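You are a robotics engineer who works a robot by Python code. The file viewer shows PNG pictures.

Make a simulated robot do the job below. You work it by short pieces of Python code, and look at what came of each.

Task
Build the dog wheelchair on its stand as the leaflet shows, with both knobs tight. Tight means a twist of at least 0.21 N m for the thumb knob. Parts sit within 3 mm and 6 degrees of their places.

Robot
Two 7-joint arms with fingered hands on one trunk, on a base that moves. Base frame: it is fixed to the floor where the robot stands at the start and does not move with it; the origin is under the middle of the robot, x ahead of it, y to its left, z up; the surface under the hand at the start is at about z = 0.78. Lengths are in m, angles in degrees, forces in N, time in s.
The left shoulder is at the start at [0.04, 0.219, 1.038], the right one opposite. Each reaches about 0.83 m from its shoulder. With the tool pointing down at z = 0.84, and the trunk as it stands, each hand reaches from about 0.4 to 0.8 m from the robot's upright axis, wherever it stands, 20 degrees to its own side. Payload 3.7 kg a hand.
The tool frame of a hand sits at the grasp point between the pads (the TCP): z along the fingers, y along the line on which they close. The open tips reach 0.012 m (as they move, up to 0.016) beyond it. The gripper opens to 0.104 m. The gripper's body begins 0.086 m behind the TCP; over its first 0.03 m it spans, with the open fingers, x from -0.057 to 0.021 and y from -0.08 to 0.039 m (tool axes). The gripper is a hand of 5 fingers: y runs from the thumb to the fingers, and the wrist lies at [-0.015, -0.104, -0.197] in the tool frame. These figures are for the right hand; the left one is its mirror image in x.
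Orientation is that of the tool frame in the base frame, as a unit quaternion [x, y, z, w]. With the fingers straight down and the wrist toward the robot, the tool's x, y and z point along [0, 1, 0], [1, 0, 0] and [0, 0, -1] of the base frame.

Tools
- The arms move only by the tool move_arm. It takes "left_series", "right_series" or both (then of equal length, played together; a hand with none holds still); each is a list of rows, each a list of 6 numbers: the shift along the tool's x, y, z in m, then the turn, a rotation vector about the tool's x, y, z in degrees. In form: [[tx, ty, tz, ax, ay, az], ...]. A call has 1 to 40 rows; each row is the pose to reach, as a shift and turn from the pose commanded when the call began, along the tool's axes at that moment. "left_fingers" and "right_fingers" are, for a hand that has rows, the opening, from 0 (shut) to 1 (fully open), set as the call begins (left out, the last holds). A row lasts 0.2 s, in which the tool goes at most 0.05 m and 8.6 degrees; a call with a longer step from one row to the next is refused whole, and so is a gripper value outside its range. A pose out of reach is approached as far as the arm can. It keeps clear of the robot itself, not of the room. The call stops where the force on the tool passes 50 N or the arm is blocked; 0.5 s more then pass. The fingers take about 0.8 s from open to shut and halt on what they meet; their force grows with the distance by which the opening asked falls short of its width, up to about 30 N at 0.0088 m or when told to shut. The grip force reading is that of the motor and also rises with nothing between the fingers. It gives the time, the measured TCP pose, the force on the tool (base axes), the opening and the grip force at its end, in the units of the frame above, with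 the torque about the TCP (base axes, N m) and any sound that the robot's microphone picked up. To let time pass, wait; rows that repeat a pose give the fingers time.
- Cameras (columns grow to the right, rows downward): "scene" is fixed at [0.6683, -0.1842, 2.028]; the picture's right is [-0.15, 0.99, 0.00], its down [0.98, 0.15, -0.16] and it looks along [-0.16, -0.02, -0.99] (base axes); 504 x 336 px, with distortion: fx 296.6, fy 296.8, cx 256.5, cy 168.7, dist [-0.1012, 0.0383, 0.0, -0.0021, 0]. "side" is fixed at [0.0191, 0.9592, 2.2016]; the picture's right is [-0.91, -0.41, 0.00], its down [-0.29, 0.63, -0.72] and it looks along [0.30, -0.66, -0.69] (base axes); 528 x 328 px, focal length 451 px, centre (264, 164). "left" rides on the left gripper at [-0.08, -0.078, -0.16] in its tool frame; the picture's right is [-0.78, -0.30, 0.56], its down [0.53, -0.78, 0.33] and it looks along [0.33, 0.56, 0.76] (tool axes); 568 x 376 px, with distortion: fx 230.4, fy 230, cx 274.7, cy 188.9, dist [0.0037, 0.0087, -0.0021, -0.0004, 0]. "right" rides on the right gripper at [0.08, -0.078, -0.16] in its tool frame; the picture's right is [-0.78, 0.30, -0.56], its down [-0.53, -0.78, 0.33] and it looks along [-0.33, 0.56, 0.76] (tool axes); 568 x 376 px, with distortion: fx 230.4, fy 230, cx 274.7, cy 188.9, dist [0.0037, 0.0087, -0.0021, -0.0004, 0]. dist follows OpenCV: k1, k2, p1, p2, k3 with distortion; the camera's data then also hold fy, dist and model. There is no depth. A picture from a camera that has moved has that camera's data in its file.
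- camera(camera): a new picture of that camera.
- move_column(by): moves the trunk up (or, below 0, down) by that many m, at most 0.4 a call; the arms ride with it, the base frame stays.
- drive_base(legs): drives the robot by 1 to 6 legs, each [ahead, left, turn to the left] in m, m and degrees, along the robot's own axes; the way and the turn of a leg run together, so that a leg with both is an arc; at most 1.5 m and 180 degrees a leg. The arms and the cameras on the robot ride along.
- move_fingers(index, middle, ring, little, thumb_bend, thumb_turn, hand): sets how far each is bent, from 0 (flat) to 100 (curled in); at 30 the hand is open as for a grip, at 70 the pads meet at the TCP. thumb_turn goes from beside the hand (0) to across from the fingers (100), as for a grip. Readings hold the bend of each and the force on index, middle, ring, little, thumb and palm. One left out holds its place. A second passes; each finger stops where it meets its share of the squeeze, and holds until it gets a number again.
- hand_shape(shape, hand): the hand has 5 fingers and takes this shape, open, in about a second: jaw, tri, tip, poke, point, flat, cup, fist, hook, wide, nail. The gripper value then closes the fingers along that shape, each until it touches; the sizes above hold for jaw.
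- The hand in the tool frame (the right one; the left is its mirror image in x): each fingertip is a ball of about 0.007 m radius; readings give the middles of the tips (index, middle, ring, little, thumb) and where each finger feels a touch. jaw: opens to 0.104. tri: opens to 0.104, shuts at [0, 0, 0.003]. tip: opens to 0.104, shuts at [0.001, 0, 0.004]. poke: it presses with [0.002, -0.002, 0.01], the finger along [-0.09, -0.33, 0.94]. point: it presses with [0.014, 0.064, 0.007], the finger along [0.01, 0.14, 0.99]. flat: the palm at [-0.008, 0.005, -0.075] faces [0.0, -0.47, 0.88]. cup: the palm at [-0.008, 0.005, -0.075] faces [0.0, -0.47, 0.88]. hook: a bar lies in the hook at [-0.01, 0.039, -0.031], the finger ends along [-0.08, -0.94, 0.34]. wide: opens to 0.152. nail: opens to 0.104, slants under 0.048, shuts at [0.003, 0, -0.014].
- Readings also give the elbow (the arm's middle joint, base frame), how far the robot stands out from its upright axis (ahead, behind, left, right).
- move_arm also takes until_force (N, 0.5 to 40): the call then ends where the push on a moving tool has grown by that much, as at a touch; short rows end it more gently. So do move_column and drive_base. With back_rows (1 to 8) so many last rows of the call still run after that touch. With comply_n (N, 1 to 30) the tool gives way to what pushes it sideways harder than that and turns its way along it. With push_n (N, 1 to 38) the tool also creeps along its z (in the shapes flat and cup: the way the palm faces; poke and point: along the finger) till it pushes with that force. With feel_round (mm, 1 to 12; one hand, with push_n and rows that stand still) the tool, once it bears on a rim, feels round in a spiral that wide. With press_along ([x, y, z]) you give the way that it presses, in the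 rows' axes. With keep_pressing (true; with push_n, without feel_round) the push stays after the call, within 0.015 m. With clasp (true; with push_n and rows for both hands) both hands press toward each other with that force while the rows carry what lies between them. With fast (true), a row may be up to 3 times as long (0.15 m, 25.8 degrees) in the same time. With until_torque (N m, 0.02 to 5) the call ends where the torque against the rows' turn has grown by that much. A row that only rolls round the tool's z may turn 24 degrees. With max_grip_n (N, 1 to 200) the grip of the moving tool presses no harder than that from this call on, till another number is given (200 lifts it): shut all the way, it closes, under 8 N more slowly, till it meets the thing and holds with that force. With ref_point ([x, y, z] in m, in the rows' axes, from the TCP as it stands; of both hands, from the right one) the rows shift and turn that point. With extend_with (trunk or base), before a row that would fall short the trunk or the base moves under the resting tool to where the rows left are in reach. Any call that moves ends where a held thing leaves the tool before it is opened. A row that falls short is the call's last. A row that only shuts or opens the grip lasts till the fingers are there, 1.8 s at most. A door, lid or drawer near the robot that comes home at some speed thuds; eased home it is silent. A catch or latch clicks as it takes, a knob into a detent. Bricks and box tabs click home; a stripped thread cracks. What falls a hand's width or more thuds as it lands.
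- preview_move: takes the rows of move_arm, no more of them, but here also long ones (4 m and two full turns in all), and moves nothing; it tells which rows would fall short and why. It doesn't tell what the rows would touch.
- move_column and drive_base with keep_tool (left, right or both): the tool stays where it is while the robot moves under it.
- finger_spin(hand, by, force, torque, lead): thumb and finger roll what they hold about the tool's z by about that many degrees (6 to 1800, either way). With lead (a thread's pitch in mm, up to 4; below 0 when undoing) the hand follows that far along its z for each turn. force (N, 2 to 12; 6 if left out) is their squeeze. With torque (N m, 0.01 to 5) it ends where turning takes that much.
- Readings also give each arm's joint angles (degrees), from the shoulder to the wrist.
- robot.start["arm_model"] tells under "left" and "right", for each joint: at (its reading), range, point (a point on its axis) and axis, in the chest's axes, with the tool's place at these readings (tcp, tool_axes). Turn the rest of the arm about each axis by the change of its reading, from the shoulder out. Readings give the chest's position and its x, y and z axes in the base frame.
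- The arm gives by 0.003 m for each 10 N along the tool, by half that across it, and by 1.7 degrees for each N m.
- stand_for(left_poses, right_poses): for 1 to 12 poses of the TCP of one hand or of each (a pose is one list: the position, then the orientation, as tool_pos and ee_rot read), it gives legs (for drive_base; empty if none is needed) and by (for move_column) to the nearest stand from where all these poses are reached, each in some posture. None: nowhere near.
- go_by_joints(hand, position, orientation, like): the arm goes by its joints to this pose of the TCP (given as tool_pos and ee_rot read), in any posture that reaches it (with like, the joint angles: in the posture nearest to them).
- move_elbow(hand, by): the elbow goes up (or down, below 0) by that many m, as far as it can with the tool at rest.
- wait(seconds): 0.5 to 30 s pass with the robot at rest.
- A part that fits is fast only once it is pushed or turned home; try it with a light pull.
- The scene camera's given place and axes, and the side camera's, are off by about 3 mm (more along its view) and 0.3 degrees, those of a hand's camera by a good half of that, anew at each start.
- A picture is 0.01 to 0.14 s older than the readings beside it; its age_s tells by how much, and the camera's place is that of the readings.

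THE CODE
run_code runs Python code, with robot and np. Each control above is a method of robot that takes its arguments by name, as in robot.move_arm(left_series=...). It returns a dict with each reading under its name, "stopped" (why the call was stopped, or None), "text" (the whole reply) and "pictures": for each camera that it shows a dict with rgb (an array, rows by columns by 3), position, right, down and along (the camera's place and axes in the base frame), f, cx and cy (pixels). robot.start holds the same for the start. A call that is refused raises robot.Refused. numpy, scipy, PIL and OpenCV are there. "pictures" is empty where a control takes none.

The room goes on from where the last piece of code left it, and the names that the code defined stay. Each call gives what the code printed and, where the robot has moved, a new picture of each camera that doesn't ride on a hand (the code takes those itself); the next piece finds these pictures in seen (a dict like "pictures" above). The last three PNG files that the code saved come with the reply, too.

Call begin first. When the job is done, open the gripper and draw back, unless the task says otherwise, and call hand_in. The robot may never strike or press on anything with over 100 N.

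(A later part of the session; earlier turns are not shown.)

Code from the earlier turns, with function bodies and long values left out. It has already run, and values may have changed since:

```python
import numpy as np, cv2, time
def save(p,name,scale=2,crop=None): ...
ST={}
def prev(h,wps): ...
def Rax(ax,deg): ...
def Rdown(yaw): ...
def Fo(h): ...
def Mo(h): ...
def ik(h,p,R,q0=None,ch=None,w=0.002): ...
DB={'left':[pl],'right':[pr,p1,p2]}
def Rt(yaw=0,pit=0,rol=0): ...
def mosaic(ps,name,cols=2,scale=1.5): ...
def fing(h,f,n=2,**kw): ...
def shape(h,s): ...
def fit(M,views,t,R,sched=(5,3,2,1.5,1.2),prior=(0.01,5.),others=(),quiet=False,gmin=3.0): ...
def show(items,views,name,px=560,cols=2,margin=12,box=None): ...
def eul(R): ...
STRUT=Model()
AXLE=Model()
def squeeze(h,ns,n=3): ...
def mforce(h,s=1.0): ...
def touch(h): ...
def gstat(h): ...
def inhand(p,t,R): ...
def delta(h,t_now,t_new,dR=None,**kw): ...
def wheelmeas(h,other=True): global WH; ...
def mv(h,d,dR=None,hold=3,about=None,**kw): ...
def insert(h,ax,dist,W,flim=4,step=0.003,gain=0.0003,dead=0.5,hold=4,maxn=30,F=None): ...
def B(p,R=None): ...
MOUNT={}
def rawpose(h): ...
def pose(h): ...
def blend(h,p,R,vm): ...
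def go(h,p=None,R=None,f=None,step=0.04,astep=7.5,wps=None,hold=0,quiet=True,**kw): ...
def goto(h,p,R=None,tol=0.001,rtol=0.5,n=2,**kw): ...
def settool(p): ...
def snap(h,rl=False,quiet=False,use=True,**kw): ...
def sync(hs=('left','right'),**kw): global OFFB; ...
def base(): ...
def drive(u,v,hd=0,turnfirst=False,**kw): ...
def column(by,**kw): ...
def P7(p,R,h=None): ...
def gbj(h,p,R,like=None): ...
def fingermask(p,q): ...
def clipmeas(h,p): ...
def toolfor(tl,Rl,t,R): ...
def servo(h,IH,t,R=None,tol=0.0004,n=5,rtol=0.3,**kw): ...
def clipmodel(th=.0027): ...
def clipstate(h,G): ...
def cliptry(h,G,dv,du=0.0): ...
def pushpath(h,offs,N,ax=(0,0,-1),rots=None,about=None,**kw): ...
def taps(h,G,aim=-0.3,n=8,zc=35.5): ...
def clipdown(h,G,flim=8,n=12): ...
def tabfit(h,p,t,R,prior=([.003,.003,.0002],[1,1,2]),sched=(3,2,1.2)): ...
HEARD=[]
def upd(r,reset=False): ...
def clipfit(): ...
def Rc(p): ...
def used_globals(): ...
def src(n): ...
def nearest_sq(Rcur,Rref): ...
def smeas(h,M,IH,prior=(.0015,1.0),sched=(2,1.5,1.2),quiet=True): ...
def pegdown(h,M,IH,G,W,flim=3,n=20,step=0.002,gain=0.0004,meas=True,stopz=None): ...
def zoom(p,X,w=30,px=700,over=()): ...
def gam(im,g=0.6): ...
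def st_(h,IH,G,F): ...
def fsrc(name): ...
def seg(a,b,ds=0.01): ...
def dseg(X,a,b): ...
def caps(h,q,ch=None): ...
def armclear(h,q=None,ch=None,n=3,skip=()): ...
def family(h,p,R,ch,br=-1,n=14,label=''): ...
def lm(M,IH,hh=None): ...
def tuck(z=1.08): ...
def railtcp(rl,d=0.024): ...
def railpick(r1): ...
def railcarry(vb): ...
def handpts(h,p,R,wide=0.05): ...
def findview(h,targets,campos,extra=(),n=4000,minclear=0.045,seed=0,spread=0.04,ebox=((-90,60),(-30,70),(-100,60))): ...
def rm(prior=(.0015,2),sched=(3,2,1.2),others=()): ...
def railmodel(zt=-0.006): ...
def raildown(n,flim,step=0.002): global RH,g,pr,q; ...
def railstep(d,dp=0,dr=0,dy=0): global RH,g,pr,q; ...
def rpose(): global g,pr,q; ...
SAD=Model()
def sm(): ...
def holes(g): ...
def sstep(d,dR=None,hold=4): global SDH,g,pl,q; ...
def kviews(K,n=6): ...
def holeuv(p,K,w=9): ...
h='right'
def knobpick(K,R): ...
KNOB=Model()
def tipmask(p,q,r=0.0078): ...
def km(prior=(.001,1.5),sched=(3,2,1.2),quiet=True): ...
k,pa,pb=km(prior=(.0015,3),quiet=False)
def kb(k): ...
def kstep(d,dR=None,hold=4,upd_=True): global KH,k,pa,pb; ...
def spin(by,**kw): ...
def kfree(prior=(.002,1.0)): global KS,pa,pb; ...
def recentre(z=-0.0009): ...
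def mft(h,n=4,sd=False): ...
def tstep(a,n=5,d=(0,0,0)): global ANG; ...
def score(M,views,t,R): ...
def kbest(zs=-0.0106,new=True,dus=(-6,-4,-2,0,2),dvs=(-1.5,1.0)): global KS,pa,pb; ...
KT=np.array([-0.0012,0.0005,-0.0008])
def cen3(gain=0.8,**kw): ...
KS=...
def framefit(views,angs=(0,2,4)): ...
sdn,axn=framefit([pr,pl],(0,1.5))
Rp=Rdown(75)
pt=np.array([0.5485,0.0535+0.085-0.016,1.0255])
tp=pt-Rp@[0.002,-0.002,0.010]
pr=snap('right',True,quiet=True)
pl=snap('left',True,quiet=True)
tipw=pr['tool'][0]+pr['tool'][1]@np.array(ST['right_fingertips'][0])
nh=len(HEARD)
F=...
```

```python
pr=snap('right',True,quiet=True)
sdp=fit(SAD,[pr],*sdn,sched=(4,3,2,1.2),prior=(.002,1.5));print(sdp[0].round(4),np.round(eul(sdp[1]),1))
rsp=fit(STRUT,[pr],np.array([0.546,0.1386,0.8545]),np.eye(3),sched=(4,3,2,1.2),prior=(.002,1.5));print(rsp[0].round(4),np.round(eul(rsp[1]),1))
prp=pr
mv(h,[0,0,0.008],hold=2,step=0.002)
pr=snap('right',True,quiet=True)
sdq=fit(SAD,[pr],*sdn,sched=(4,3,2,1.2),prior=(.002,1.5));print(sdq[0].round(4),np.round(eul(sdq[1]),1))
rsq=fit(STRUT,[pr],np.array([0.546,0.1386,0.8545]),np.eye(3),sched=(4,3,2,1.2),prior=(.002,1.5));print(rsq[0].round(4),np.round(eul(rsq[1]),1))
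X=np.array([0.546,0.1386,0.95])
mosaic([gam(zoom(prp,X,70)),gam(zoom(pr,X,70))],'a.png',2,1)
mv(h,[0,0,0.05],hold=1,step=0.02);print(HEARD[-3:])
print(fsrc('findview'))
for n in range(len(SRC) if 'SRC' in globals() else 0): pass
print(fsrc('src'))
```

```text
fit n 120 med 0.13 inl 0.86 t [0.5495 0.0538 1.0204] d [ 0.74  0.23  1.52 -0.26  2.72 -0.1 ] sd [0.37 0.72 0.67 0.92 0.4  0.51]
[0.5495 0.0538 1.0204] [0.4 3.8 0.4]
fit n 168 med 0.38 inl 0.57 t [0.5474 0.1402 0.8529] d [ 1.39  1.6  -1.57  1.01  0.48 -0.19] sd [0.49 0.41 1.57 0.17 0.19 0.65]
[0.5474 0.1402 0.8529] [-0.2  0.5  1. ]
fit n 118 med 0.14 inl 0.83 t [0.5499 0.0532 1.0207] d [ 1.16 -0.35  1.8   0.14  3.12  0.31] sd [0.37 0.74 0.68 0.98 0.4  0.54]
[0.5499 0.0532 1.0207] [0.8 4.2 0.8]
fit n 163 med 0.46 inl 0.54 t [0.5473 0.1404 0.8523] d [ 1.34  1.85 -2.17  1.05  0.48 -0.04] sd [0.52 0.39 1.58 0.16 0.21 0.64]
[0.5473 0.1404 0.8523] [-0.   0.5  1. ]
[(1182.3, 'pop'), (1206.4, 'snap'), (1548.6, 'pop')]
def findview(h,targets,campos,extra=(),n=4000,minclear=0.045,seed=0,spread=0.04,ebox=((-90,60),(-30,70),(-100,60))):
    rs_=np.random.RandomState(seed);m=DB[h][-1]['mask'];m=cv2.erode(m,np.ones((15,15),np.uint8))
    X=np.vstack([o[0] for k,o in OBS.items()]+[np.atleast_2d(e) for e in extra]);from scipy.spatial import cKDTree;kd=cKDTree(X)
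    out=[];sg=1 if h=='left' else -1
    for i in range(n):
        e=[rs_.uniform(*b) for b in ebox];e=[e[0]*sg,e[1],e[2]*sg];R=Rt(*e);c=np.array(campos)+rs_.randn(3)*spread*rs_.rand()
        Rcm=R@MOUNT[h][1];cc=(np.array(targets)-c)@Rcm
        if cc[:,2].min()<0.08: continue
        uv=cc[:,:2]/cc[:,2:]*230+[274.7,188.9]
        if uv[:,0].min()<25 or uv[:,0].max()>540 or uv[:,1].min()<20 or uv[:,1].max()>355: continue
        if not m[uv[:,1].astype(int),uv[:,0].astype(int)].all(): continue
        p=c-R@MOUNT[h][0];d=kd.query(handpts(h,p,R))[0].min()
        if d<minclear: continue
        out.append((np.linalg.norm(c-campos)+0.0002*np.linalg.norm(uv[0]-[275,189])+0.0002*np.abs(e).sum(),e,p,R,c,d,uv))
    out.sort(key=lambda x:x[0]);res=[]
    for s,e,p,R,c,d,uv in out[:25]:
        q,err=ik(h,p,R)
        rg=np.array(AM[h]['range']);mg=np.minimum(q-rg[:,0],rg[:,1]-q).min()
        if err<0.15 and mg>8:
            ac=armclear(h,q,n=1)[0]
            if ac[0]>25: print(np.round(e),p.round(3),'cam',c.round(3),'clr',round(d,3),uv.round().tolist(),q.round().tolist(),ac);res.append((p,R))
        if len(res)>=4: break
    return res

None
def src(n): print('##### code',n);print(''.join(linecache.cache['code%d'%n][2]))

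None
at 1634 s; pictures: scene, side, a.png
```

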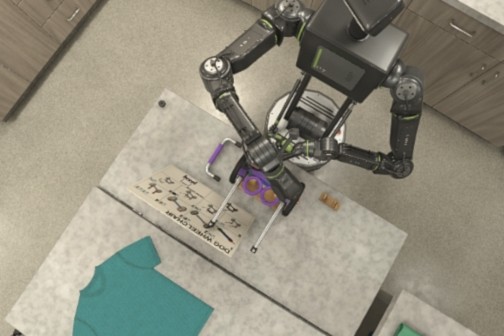

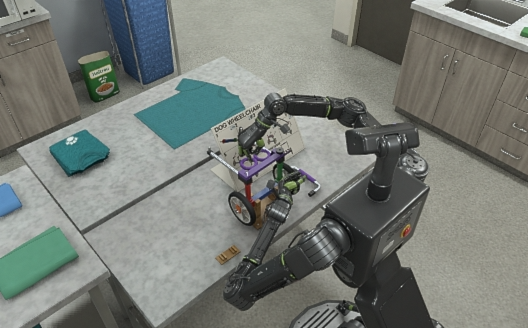

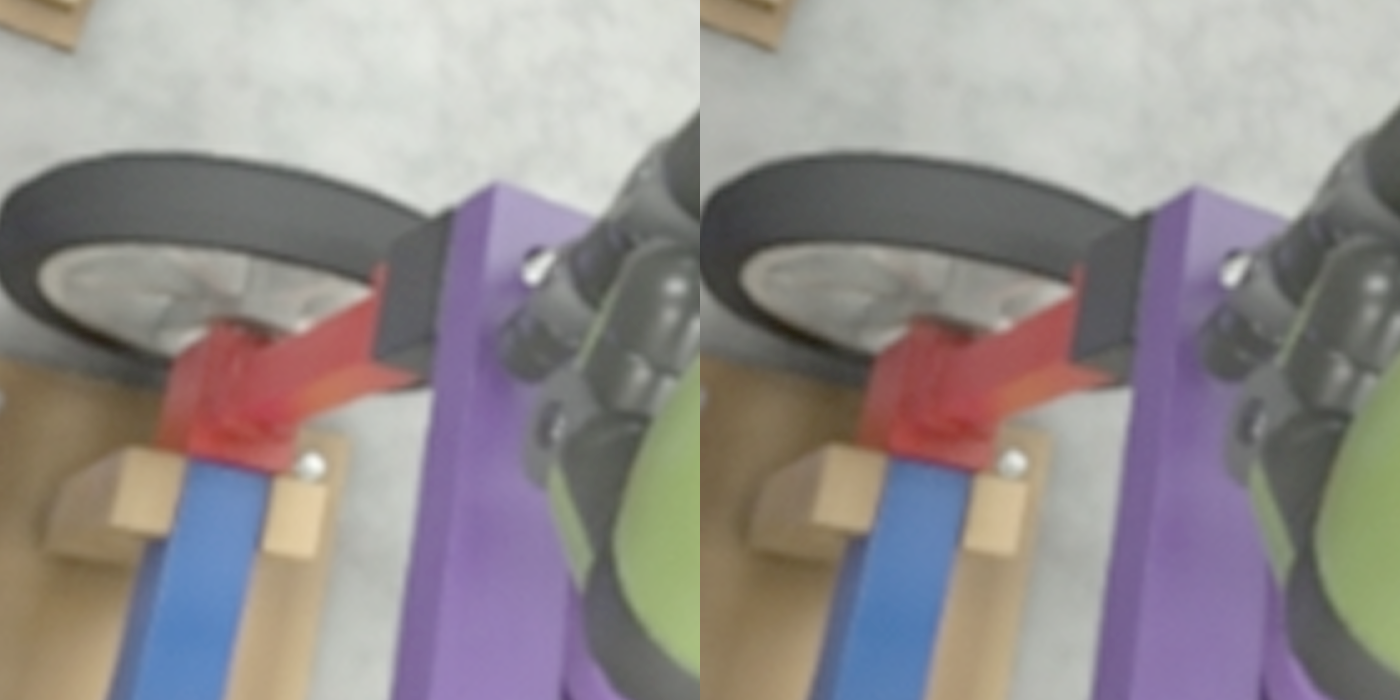

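```python
TS=np.array([0.5498,-0.0273-0.0036,1.0362])
p0,R0=pose(h)
shape(h,'tri');fing(h,0.42,3)
Rk=Rax([0,1,0],0.5)@Rdown(100)
tk=TS+[0,0,0.0058]-Rk@KT
goto(h,tk+[0,0,0.04],Rk,step=0.02)
goto(h,tk+[0,0,0.025],Rk,step=0.01)
kbest(zs=-0.0102,dus=(-4,-2,0,1.5),dvs=(-1,1))
KT=np.array([-0.0003,0.0005,-0.0008])
ih=inhand(pa,*KS)[0];mv(h,pa['tool'][1]@(ih-KT-[0,0,0.011]),hold=2);kfree()
cen3(0.95,until_force=3);cen3()
show([(KNOB,*KS)],[pa,pb],'b.png',px=700,margin=45)
```

```text
right at [ 0.549  -0.0315  1.081 ] err [ 0.3  0.1 -0.2] [ 0.2 -0.  -0.1] F [-0.3  0.7  0. ] gap 0.0425 q [90, 30, -69, 74, 115, -88, -53]
right at [ 0.5488 -0.0315  1.0661] err [ 0.1  0.1 -0.1] [-0.1 -0.1 -0.1] F [ 1.  -0.6  0.5] gap 0.0425 q [88, 31, -70, 75, 114, -87, -53]
knob [  2.8  -0.8 -10.6] [ 0.6 -0.4] in hand [-4.2 -1.3 23.8] score [1.41 1.4  1.4  1.39 1.17 1.08]
knob [  3.3  -0.6 -11.2] [ 1.4 -0.1] in hand [-0.4  0.5  9.8]
knob [  2.7  -1.  -10.5] [1.7 0.4] in hand [-0.2  0.2 -1.6]
knob [  2.6  -1.1 -10.5] [1.8 0.8] in hand [-0.1  0.3 -1.4]
at 1645 s; pictures: scene, side, b.png
```

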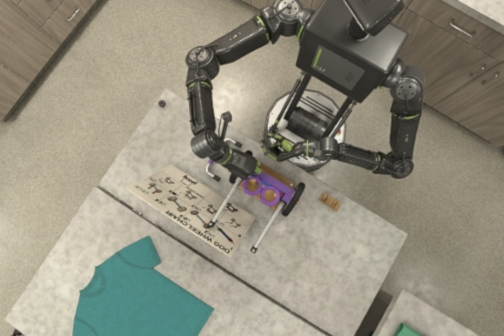

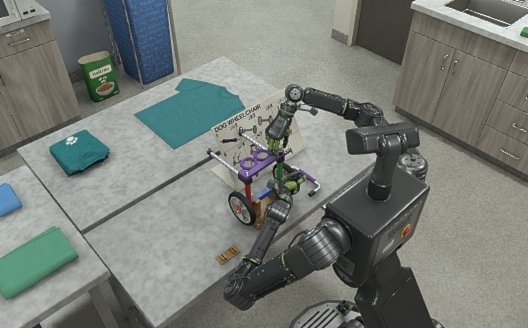

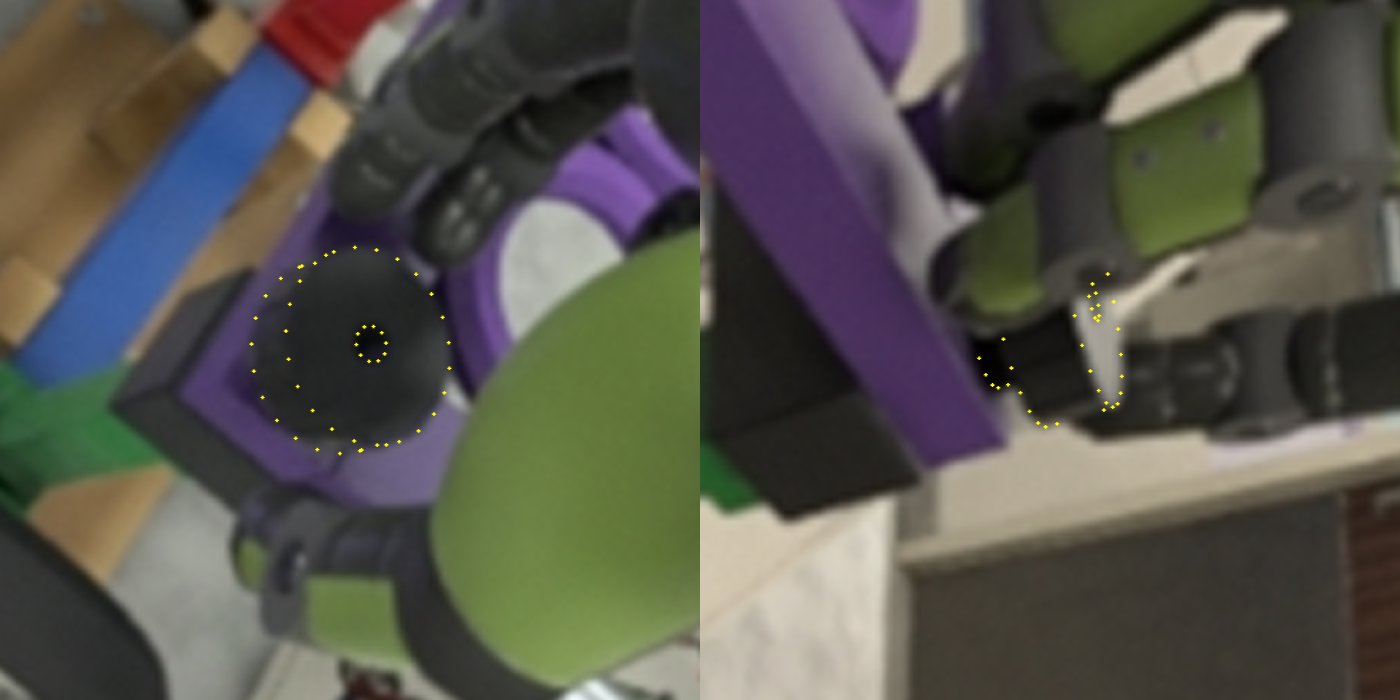

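```python
F0=mv(h,[0,0,0],hold=6);print(F0.round(2))
squeeze(h,[3,8,13],3);nh=len(HEARD)
def pstep(d,fz=6.5,dR=None,g=0.0004,nullu=False):
    global F
    c=np.array([np.clip(F[0]*g,-0.0008,0.0008) if (nullu and abs(F[0])>0.4) else 0,np.clip(F[1]*g,-0.0008,0.0008) if abs(F[1])>0.4 else 0,np.clip((F[2]-fz)*0.0004,-0.0012,0.0012)])
    F=mv(h,c+d,dR,hold=4,about=KS[0] if dR is not None else None)-F0
    print('F',F.round(1),'M',Mo(h).round(2),'ff',ST[h+'_finger forces'][:5],HEARD[nh:],end=' ');kfree()
F=np.zeros(3)
for i in range(8):
    pstep(np.array([-0.0008,0,0]))
    if len(HEARD)>nh or F[0]>2.5 or abs(F[1])>3: break
```

```text
[-0.08  0.08 -0.06]
right t 1648.2 z 1.0412 gap 0.0263 ff [1.3, 1.3, 0.1, 0.1, 2.0] tips [[9, 19, 4], [-9, 20, 4], [0, -22, 2]] touch [[6.9, 12.4, 3.5], [-7.2, 13.1, 4.1], [0.7, -15.0, 3.4]] F [1.  0.7 0.2] M [-0.    0.01 -0.01] 
right t 1649.3 z 1.0412 gap 0.0234 ff [3.6, 3.6, 0.1, 0.0, 6.4] tips [[9, 18, 4], [-8, 18, 4], [0, -20, 3]] touch [[7.8, 13.0, 4.2], [-6.9, 12.6, 4.7], [0.8, -14.8, 2.8]] F [0.2 0.4 0.5] M [ 0.01  0.02 -0.01] 
right t 1650.0 z 1.0412 gap 0.0214 ff [6.1, 6.3, 0.1, 0.1, 11.9] tips [[8, 18, 4], [-9, 17, 4], [0, -20, 3]] touch [[6.9, 13.9, 3.6], [-6.5, 12.4, 4.5], [1.1, -16.0, 2.4]] F [ 0.3 -0.4  0.9] M [ 0.01 -0.02  0.06] 
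F [0.3 0.1 0.3] M [ 0.03 -0.02  0.04] ff [6.2, 6.4, 0.0, 0.0, 11.7] [] knob [ -0.1  -1.4 -10.6] [1.6 0.5] in hand [ 0.6  0.3 -1. ]
F [-0.1 -0.   3.5] M [ 0.04 -0.02  0.03] ff [6.3, 6.4, 0.1, 0.0, 12.2] [] knob [ -0.2  -1.2 -10.7] [1.4 0.4] in hand [ 0.6  0.2 -1.4]
F [0.  0.1 3.5] M [0.04 0.01 0.03] ff [6.4, 6.5, 0.0, 0.1, 12.1] [] knob [ -1.5  -1.4 -10.8] [1.3 0.5] in hand [ 0.6  0.3 -1.5]
F [-0.1 -0.3  6.4] M [-0.01 -0.01  0.04] ff [7.3, 6.1, 0.0, 0.1, 13.5] [] knob [ -1.1  -1.1 -10.8] [1.1 0.6] in hand [ 0.8 -0.  -1.9]
F [-0.  -0.5  5.8] M [0.   0.   0.07] ff [7.1, 6.0, 0.0, 0.1, 13.6] [] knob [ -1.2  -0.9 -10.8] [0.9 0.5] in hand [ 0.7 -0.  -1.7]
F [ 0.2 -0.4  5.7] M [ 0.01 -0.02  0.  ] ff [7.4, 5.5, 0.0, 0.0, 13.1] [] knob [ -2.6  -1.4 -11. ] [0.7 0.4] in hand [ 0.9  0.  -1.8]
F [0.1 0.1 6.9] M [-0.02  0.    0.07] ff [7.6, 5.8, 0.0, 0.0, 13.4] [] knob [ -3.7  -1.5 -10.9] [0.6 0.6] in hand [ 1.   0.  -2.1]
F [ 0.6 -0.   5.6] M [-0.02  0.03  0.06] ff [7.2, 5.9, 0.1, 0.0, 13.3] [] knob [ -4.8  -1.4 -11. ] [0.8 0.5] in hand [ 1.   0.  -1.8]
at 1659 s; pictures: scene, side
```

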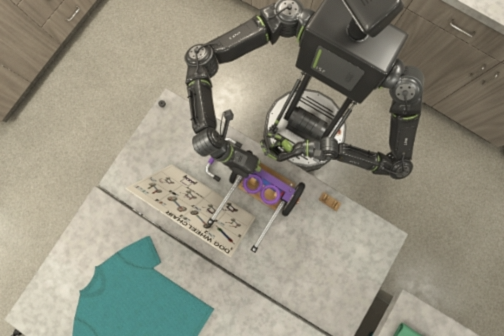

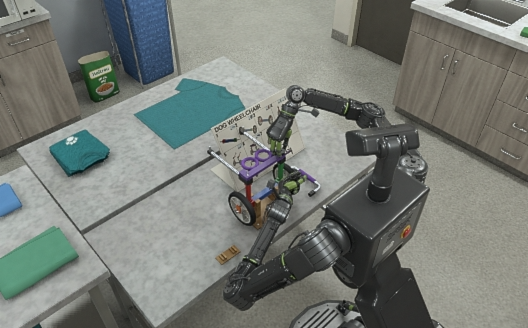

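```python
for i in range(3):
    pstep(np.array([-0.0008,0,0]),fz=8)
    if len(HEARD)>nh or F[0]>1.3: break
if len(HEARD)==nh:
    print('back to upright, twist')
    pstep(np.array([0.0012,0,0]),fz=8)
    for a_ in(2,2,-2,-2,-2,2):
        pstep(np.zeros(3),fz=8,dR=Rax([0,0,1],a_),nullu=True)
        if len(HEARD)>nh or abs(Mo(h)[2])>0.13: break
```

```text
F [1.  0.3 5.6] M [-0.01 -0.04  0.01] ff [7.4, 6.1, 0.0, 0.0, 13.3] [] knob [ -5.4  -1.3 -11. ] [0.5 0.4] in hand [ 0.9  0.  -1.9]
F [1.1 0.2 7.1] M [-0.02 -0.03  0.06] ff [8.1, 6.2, 0.0, 0.0, 13.8] [] knob [ -5.   -1.3 -10.9] [-0.   0.5] in hand [ 0.7 -0.  -2. ]
F [1.6 0.1 9. ] M [-0.01 -0.03 -0.01] ff [8.2, 6.2, 0.0, 0.0, 14.0] [] knob [ -5.6  -1.3 -10.9] [-0.5  0.3] in hand [ 0.4  0.  -2.3]
back to upright, twist
F [1.4 1.  7.5] M [ 0.01 -0.03  0.01] ff [8.2, 6.3, 0.0, 0.1, 13.5] [] knob [ -5.5  -1.5 -10.9] [-0.4  0. ] in hand [ 0.4  0.1 -2.2]
F [ 1.1 -0.4  7.1] M [-0.05 -0.03 -0.01] ff [7.9, 5.9, 0.0, 0.0, 13.7] [] knob [ -5.1  -1.3 -10.9] [-0.2  0.2] in hand [ 0.7 -0.2 -2.4]
F [ 1.3 -0.5  9.3] M [-0.03 -0.02 -0.05] ff [7.2, 6.3, 0.0, 0.0, 13.2] [] knob [ -4.7  -1.5 -10.9] [-0.2  0.3] in hand [ 1.  -0.2 -2.6]
F [ 0.1 -0.7  8.7] M [-0.01 -0.03  0.  ] ff [7.3, 6.1, 0.1, 0.0, 13.7] [] knob [ -3.9  -1.5 -10.6] [-0.1  0.3] in hand [ 1.  -0.5 -3.1]
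F [0.4 0.4 8.8] M [ 0.02 -0.   -0.03] ff [7.6, 6.8, 0.0, 0.0, 13.3] [] knob [ -4.   -1.7 -10.7] [-0.2  0.2] in hand [ 0.6 -0.3 -3. ]
F [ 0.4 -0.1  7.6] M [-0.01 -0.05  0.05] ff [7.4, 6.5, 0.0, 0.0, 13.6] [] knob [ -4.2  -1.5 -10.5] [-0.5 -0.2] in hand [ 0.8 -0.4 -2.8]
F [0.4 0.2 7.4] M [-0.05 -0.01  0.03] ff [8.0, 5.4, 0.1, 0.1, 13.4] [] knob [ -3.9  -1.6 -10.6] [-0.6 -0.2] in hand [ 1.2 -0.3 -2.8]
at 1670 s; pictures: scene, side
```

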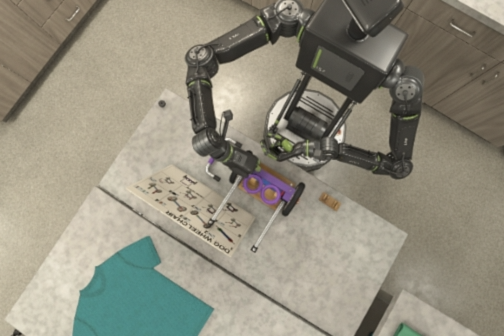

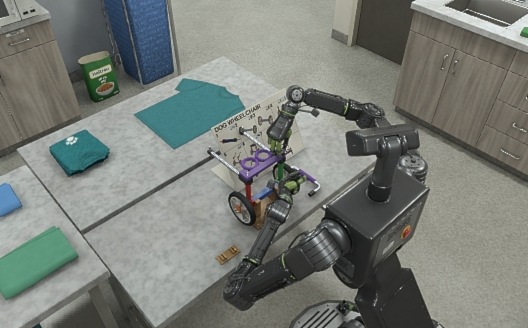

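```python
kfree();pb0=pb;pa0=pa;z0=kb(KS)[2]
for i in range(14):
    c=np.clip(np.where(np.abs(F)>0.4,F,0)*[1,1,0]*0.0004,-0.0007,0.0007)
    F=mv(h,c+[0,0,0.0012 if F[2]>1.5 else 0.0007],hold=4)-F0
    print('F',F.round(1),HEARD[nh:],end=' ');kfree()
    if len(HEARD)>nh or F[2]<-4.8 or kb(KS)[2]-z0>0.0022: break
ga=np.array([0.546,-0.031,0.885])
mosaic([gam(zoom(pb0,ga,30)),gam(zoom(pb,ga,30))],'a.png',2,1)
```

```text
knob [ -4.   -1.6 -10.6] [-0.5 -0.2] in hand [ 1.2 -0.3 -2.8]
F [0.5 0.6 5.8] [] knob [ -4.3  -1.7 -10.6] [-0.6 -0.1] in hand [ 1.2 -0.1 -2.6]
F [0.6 0.3 4.4] [] knob [ -4.5  -1.7 -10.6] [-0.5  0.1] in hand [ 1.2 -0.1 -2.3]
F [0.8 0.3 2.5] [] knob [ -4.6  -1.6 -10.6] [-0.2 -0. ] in hand [ 1.1 -0.2 -2.3]
F [0.4 0.2 2.8] [] knob [ -3.7  -1.5 -10.5] [-0.1 -0.1] in hand [ 1.2 -0.2 -2.5]
F [ 0.7 -0.1 -0. ] [] knob [ -3.7  -1.7 -10.6] [ 0.  -0.2] in hand [ 1.2 -0.3 -1.9]
F [ 0.6  0.4 -0. ] [] knob [-3.6 -1.8 -9.3] [-0.  -0.4] in hand [ 1.1 -0.5 -1.6]
F [ 0.4  0.3 -0.4] [] knob [-2.7 -1.4 -9.1] [ 0.1 -0.5] in hand [ 1.  -0.4 -1.7]
F [ 0.6  0.  -0.4] [] knob [-2.5 -1.2 -8.1] [-0.1 -0.3] in hand [ 1.1 -0.4 -1.6]
at 1680 s; pictures: scene, side, a.png
```

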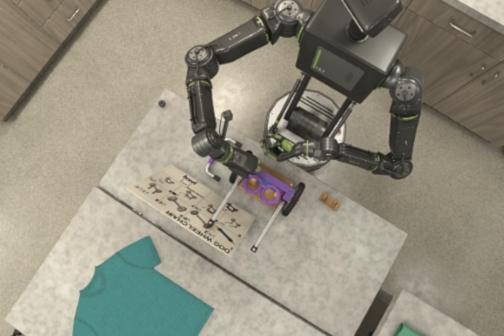

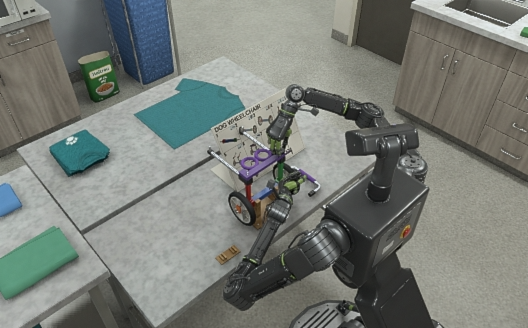

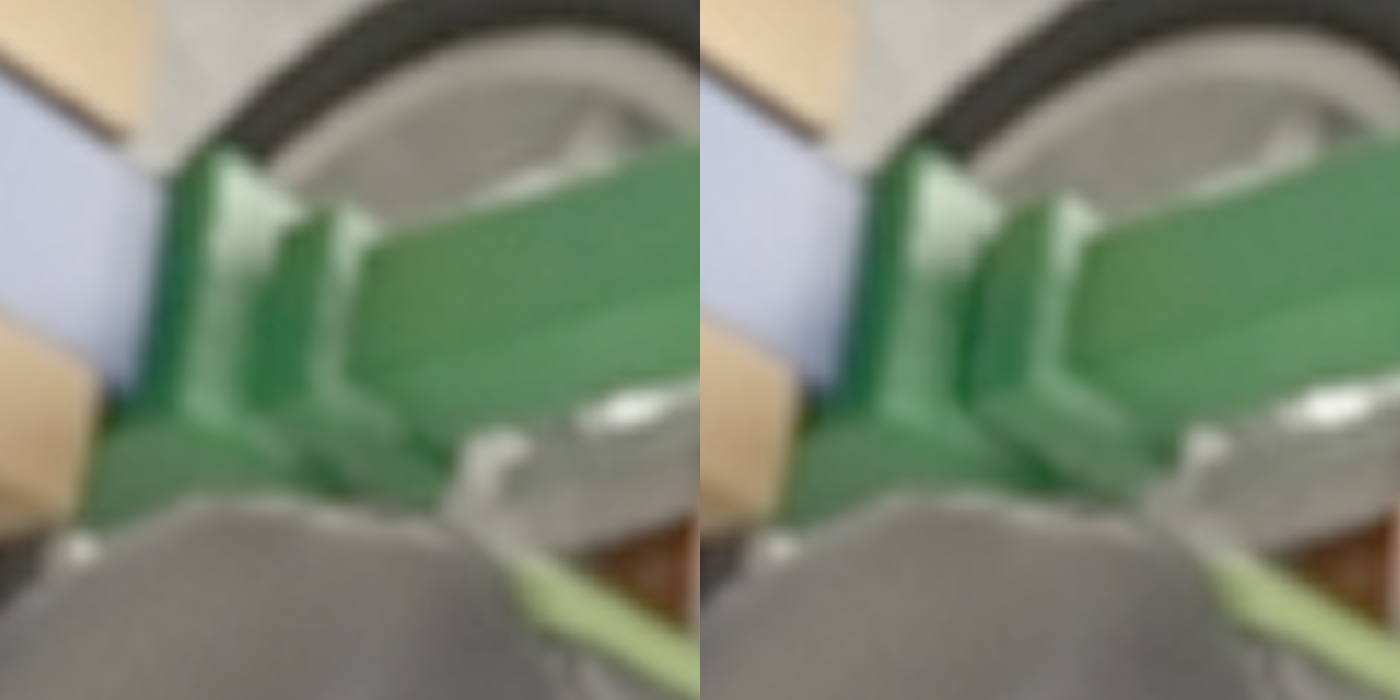

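```python
for i in range(14):
    c=np.clip(np.where(np.abs(F)>0.5,F,0)*[0.5,1,0]*0.0004,-0.0007,0.0007)
    F=mv(h,c+[0,0,-0.001],hold=4)-F0
    print('F',F.round(1),HEARD[nh:],end=' ');kfree()
    if len(HEARD)>nh or F[2]>9: break
```

```text
F [ 0.6  0.7 -0.2] [] knob [-2.2 -1.9 -8. ] [0.2 0.1] in hand [ 1.  -0.5 -1.8]
F [0.5 0.6 0.1] [] knob [-2.6 -1.8 -9.5] [0.4 0.1] in hand [ 1.2 -0.6 -1.9]
F [0.5 0.4 0.2] [] knob [ -2.1  -1.5 -10.4] [0.1 0. ] in hand [ 1.4 -0.8 -2. ]
F [ 0.4 -0.1  0.5] [] knob [ -2.2  -1.4 -10.5] [-0.1 -0.1] in hand [ 1.4 -0.8 -2.1]
F [ 0.  -0.5  2.1] [] knob [ -3.1  -1.4 -10.4] [-0.2 -0.3] in hand [ 1.5 -1.  -2.7]
F [0.3 0.2 3.9] [] knob [ -2.7  -1.4 -10.4] [-0.1 -0.3] in hand [ 1.2 -0.8 -3. ]
F [0.1 0.1 4.2] [] knob [ -2.7  -1.5 -10.5] [-0.1 -0.3] in hand [ 1.2 -0.8 -2.9]
F [0.2 0.5 5.9] [] knob [ -2.1  -1.4 -10.4] [-0.3 -0.4] in hand [ 1.1 -0.7 -3. ]
F [ 0.3 -0.5  7.6] [] knob [ -2.3  -1.3 -10.4] [-0.5 -0.3] in hand [ 1.2 -0.9 -3.3]
F [ 0.1 -0.6  7.5] [] knob [ -2.3  -1.3 -10.4] [-0.7 -0.3] in hand [ 1.2 -0.9 -3.3]
F [-0.  -0.6  9.4] [] knob [ -2.5  -1.3 -10.4] [-0.6 -0.3] in hand [ 1.3 -1.  -3.8]
at 1692 s; pictures: scene, side
```

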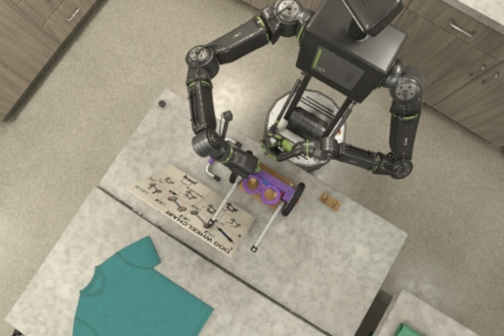

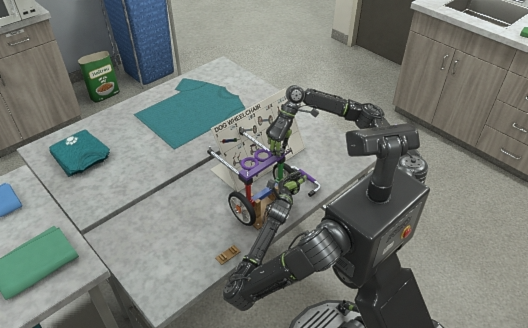

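```python
squeeze(h,[16],2)
for i in range(8):
    c=np.clip(np.where(np.abs(F)>0.5,F,0)*[0.5,0.5,0]*0.0004,-0.0005,0.0005)
    F=mv(h,c+[0,0,-0.0009],hold=4)-F0
    print('F',F.round(1),HEARD[nh:],ST[h+'_finger forces'][:5],[x for x in touch(h) if x],end=' ');kfree()
    if len(HEARD)>nh or F[2]>14.5 or np.linalg.norm(F[:2])>2.5: break
```

```text
right t 1692.5 z 1.0362 gap 0.0228 ff [8.3, 7.4, 0.1, 0.0, 15.5] tips [[9, 17, 4], [-9, 16, 3], [0, -20, 4]] touch [[8.0, 12.9, 3.6], [-6.6, 12.2, 2.5], [0.6, -14.8, 2.5]] F [ 0.2 -0.8  9.5] M [-0.    0.03  0.02] 
F [ 0.5 -1.4 11.2] [] [9.1, 7.2, 0.0, 0.0, 16.9] [[7.6, 12.7, 3.4], [-7.4, 11.7, 2.9], [0.9, -15.1, 3.2]] knob [ -2.8  -1.2 -10.5] [-0.5 -0.4] in hand [ 1.5 -1.1 -4. ]
F [ 0.2 -0.9 12.6] [] [9.6, 7.3, 0.1, 0.0, 16.8] [[7.5, 12.8, 3.1], [-6.7, 12.2, 2.9], [0.6, -15.5, 3.0]] knob [ -2.4  -1.5 -10.5] [-0.4 -0.6] in hand [ 1.5 -1.1 -4.2]
F [ 0.   0.1 13.7] [] [9.8, 7.7, 0.0, 0.1, 16.8] [[7.9, 12.2, 3.0], [-7.7, 11.9, 3.2], [1.1, -14.2, 3.4]] knob [ -3.4  -1.5 -10.7] [-0.3 -0.5] in hand [ 1.5 -1.  -4.5]
F [ 0.3  0.1 14.1] [] [9.9, 7.8, 0.0, 0.0, 16.7] [[7.7, 13.9, 3.4], [-7.4, 12.0, 3.3], [1.4, -14.8, 2.8]] knob [ -3.4  -1.4 -10.7] [-0.3 -0.5] in hand [ 1.4 -0.9 -4.4]
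F [ 0.1  0.  15.7] [] [10.2, 7.6, 0.0, 0.0, 16.8] [[8.1, 12.6, 2.3], [-7.6, 11.9, 2.7], [0.6, -14.5, 3.6]] knob [ -3.4  -1.6 -10.6] [-0.2 -0.3] in hand [ 1.7 -1.  -4.9]
at 1698 s; pictures: scene, side
```

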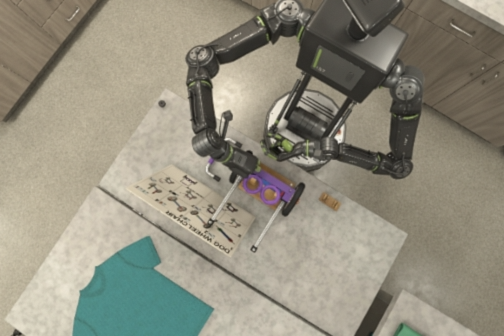

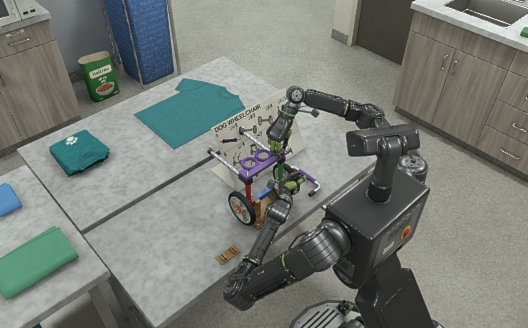

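```python
kfree();z0=kb(KS)[2]
for i in range(20):
    c=np.clip(np.where(np.abs(F)>0.6,F,0)*[0.5,1,0]*0.0004,-0.0006,0.0006)
    F=mv(h,c+[0,0,0.002 if F[2]>3 else 0.0014],hold=3)-F0
    print('F',F.round(1),HEARD[nh:],end=' ');kfree()
    if len(HEARD)>nh or F[2]<-2.5 or kb(KS)[2]-z0>0.007: break
axn=fit(AXLE,[pa,pb],*axn,sched=(3,2,1.2),prior=([.002,.001,.002],1.5))
gsn=fit(STRUT,[pa,pb],KS[0]-[0,0,0.1875],np.eye(3),sched=(4,3,2,1.2),prior=(.002,2.5))
sdn=fit(SAD,[pa,pb],KS[0]+[0,0.085,-0.024],np.eye(3),sched=(5,4,3,2,1.2),prior=(.003,2.5))
for x in(axn,gsn,sdn): print(x[0].round(4),np.round(eul(x[1]),1))
show([(SAD,*sdn),(AXLE,*axn),(STRUT,*gsn),(KNOB,*KS)],[pa,pb],'a.png',px=800,box=([0.546,0.03,0.94],0.3))
```

```text
knob [ -3.4  -1.5 -10.6] [-0.3 -0.2] in hand [ 1.7 -0.9 -4.9]
F [ 0.3 -0.  11.3] [] knob [ -2.9  -1.5 -10.7] [-0.  -0.3] in hand [ 1.7 -1.1 -4.6]
F [-0.   0.7  9.6] [] knob [ -3.6  -1.7 -10.7] [ 0.1 -0.2] in hand [ 1.7 -0.6 -4.2]
F [-0.1  0.2  7.1] [] knob [ -3.4  -1.5 -10.6] [ 0.1 -0.1] in hand [ 1.7 -0.5 -3.8]
F [0.  0.1 5.2] [] knob [ -3.4  -1.6 -10.5] [ 0.1 -0.2] in hand [ 2.  -0.4 -3.6]
F [0.1 0.9 2.1] [] knob [ -3.1  -1.5 -10.4] [-0.2 -0.2] in hand [ 2.1 -0.2 -3.2]
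F [-0.3 -0.3 -0.2] [] knob [ -2.4  -1.3 -10.3] [-0.6 -0.3] in hand [ 2.1 -0.3 -2.7]
F [-0.1  0.8 -0. ] [] knob [-1.5 -0.9 -9.6] [-0.7 -0.6] in hand [ 2.2 -0.2 -2.4]
F [0.1 0.9 0. ] [] knob [-2.8 -1.5 -8.6] [-0.1 -0.4] in hand [ 2.2 -0.1 -2.4]
F [ 0.1  0.6 -2.8] [] knob [-2.6 -1.1 -6.6] [-0.2 -0.3] in hand [ 2.2 -0.2 -2.2]
fit n 227 med 0.45 inl 0.55 t [0.5458 0.0534 0.866 ] d [ 0.35 -0.18 -0.26 -0.08 -0.94 -0.09] sd [0.17 0.06 0.19 0.14 0.54 0.08]
fit n 327 med 0.49 inl 0.54 t [ 0.5464 -0.0316  0.8584] d [-0.72  0.46  0.37 -0.37 -0.66  0.53] sd [0.16 0.17 0.13 0.1  0.09 0.44]
fit n 329 med 0.38 inl 0.64 t [0.5476 0.0536 1.0227] d [ 0.46  0.69  1.11  0.18  0.53 -0.12] sd [0.07 0.15 0.06 0.07 0.19 0.06]
[0.5458 0.0534 0.866 ] [-0.4  0.   0.1]
[ 0.5464 -0.0316  0.8584] [ 0.5 -0.7 -0.4]
[0.5476 0.0536 1.0227] [-0.1  0.5  0.2]
at 1706 s; pictures: scene, side, a.png
```

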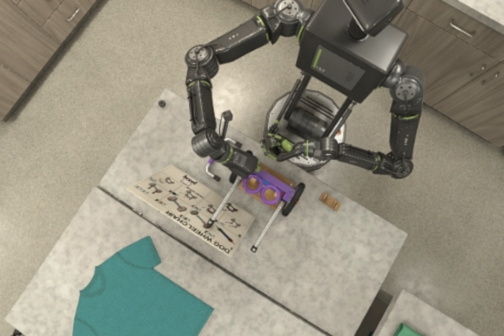

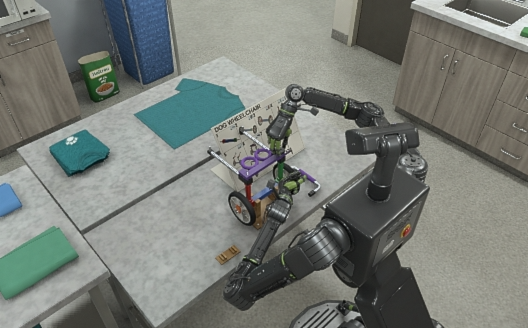

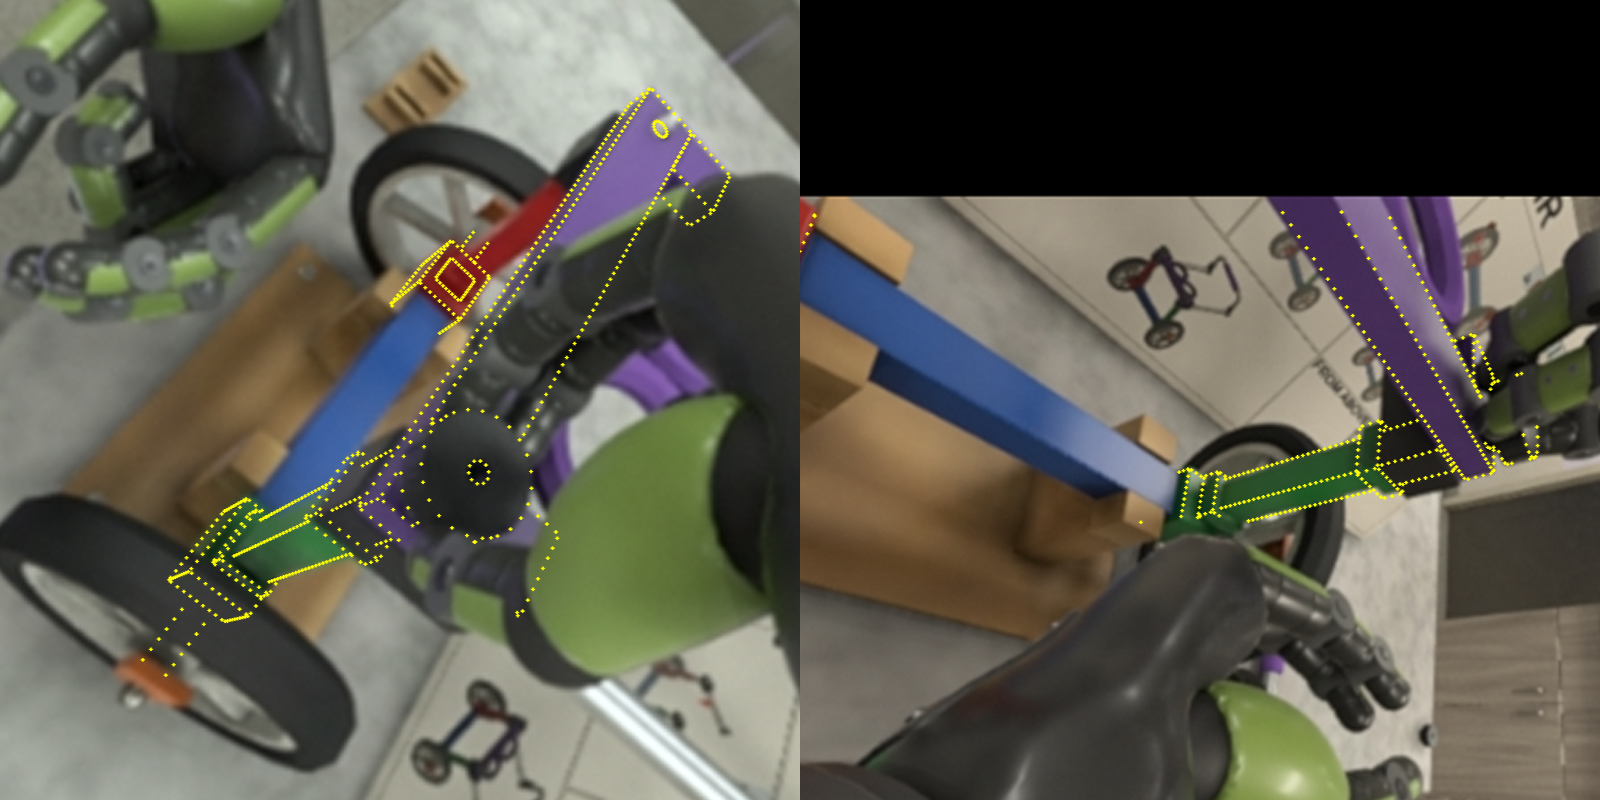

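```python
pL,RL=pose('left')
tgt=np.array([0.405,0.07,0.985])
q_,e_=ik('left',tgt,RL);print(e_,armclear('left',q_),armclear('left'))
for X in([0.546,0.139,0.885],[0.546,-0.031,0.885],[0.546,0.139,1.03]):
    c_=tgt+RL@MOUNT['left'][0];cc=(np.array(X)-c_)@(RL@MOUNT['left'][1]);print(c_.round(3),(cc[:2]/cc[2]*230+[274.7,188.9]).round())
```

```text
0.00020141287582641632 [(97, 'hand', 'wheelL'), (121, 'wrist', 'wheelL'), (135, 'hand', 'railR')] [(94, 'hand', 'wheelL'), (101, 'hand', 'railR'), (103, 'hand', 'red')]
[0.388 0.239 1.079] [162.  75.]
[0.388 0.239 1.079] [260. 147.]
[0.388 0.239 1.079] [302.   1.]
at 1706 s; pictures: none, as the robot has not moved
```

```python
tg=[[0.546,0.139,0.885],[0.546,-0.031,0.885],[0.546,-0.031,1.035],[0.546,0.139,1.025]]
for e in([-7,-28,-95],[5,-28,-95],[15,-28,-95],[15,-20,-95],[25,-20,-95]):
  for tgt in([0.41,0.0,0.93],[0.40,0.02,0.95],[0.42,0.03,0.94]):
    R_=Rt(*e);tgt=np.array(tgt);c_=tgt+R_@MOUNT['left'][0];cc=(np.array(tg)-c_)@(R_@MOUNT['left'][1]);uv=(cc[:,:2]/cc[:,2:]*230+[274.7,188.9]).round()
    q_,e_=ik('left',tgt,R_);m=DB['left'][-1]['mask']
    vis=[bool(0<=a<568 and 0<=b<376 and m[int(b),int(a)]) for a,b in uv]
    print(e,tgt,c_.round(3),uv.tolist(),vis,round(e_,2),armclear('left',q_,n=1))
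print(fsrc('Rt'))
```

```text
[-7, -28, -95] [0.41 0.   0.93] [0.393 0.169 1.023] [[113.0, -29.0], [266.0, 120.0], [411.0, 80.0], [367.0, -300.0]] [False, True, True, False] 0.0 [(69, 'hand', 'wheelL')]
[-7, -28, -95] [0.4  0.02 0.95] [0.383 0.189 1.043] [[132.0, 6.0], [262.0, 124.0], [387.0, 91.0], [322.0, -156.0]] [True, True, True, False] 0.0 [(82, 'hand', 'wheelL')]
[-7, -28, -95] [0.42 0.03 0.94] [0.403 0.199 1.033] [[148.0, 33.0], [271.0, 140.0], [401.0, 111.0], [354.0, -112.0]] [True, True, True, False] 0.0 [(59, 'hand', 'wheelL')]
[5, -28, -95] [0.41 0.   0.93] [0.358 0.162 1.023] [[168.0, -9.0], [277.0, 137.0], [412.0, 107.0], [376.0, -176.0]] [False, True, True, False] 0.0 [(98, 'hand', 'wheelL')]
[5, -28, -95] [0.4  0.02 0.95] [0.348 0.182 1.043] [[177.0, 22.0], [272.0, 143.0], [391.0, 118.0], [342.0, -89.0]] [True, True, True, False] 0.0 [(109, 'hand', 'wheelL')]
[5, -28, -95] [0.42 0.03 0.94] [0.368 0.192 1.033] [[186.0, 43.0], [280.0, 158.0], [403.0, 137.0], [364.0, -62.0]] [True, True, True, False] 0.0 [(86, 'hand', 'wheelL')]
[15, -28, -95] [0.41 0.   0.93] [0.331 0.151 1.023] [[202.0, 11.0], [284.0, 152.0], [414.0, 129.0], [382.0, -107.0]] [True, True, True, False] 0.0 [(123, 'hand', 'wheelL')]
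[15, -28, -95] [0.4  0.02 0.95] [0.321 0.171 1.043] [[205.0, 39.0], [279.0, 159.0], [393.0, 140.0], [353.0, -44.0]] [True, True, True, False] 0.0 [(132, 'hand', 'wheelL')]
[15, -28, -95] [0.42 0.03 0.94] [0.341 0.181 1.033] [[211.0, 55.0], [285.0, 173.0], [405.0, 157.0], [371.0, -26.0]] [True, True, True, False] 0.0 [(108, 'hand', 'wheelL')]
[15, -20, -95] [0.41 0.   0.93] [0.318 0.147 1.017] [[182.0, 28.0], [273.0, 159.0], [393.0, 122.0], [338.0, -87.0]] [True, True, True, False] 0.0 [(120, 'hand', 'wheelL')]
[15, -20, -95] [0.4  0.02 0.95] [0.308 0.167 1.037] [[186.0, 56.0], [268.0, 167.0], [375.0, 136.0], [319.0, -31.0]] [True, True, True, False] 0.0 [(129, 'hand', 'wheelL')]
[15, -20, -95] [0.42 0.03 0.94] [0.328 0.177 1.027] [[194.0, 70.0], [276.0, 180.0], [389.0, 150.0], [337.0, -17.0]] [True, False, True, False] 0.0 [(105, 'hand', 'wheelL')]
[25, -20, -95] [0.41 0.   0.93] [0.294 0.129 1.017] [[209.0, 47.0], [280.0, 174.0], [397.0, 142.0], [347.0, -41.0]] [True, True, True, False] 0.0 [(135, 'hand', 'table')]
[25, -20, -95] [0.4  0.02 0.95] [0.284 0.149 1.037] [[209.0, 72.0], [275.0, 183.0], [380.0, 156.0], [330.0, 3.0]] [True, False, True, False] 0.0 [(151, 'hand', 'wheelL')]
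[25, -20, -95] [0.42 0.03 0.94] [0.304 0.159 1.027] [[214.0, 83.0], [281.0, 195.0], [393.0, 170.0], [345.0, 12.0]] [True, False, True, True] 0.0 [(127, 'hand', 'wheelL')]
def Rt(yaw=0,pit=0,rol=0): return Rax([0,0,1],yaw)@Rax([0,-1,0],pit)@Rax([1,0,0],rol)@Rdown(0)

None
at 1706 s; pictures: none, as the robot has not moved
```

```python
goto('left',[0.415,0.025,0.945],Rt(3,-28,-95),step=0.015)
pl=snap('left',True);pr=snap('right',True);print(Fo('right'),HEARD[nh:])
ra=np.array([0.546,0.139,0.885])
mosaic([gam(zoom(pl,ra,40)),gam(zoom(pl,ga,25))],'a.png',2,1);save(pl,'b.png',2.5)
```

```text
left at [0.4152 0.0251 0.9453] err [0.2 0.1 0.3] [-0.  -0.   0.1] F [ 0.6 -1.1 -0.2] gap 0.0153 q [11, 37, -49, 128, 13, -27, 135]
reloc left n 94 med 0.08 dx [-0.48 -0.57 -0.75 -0.08  0.07  0.01]
reloc right n 37 med 0.1 dx [ 1.38  0.08 -0.91 -0.02 -0.04  0.03]
[-0.0075  0.5385 -2.1   ] []
at 1708 s; pictures: scene, side, a.png, b.png
```

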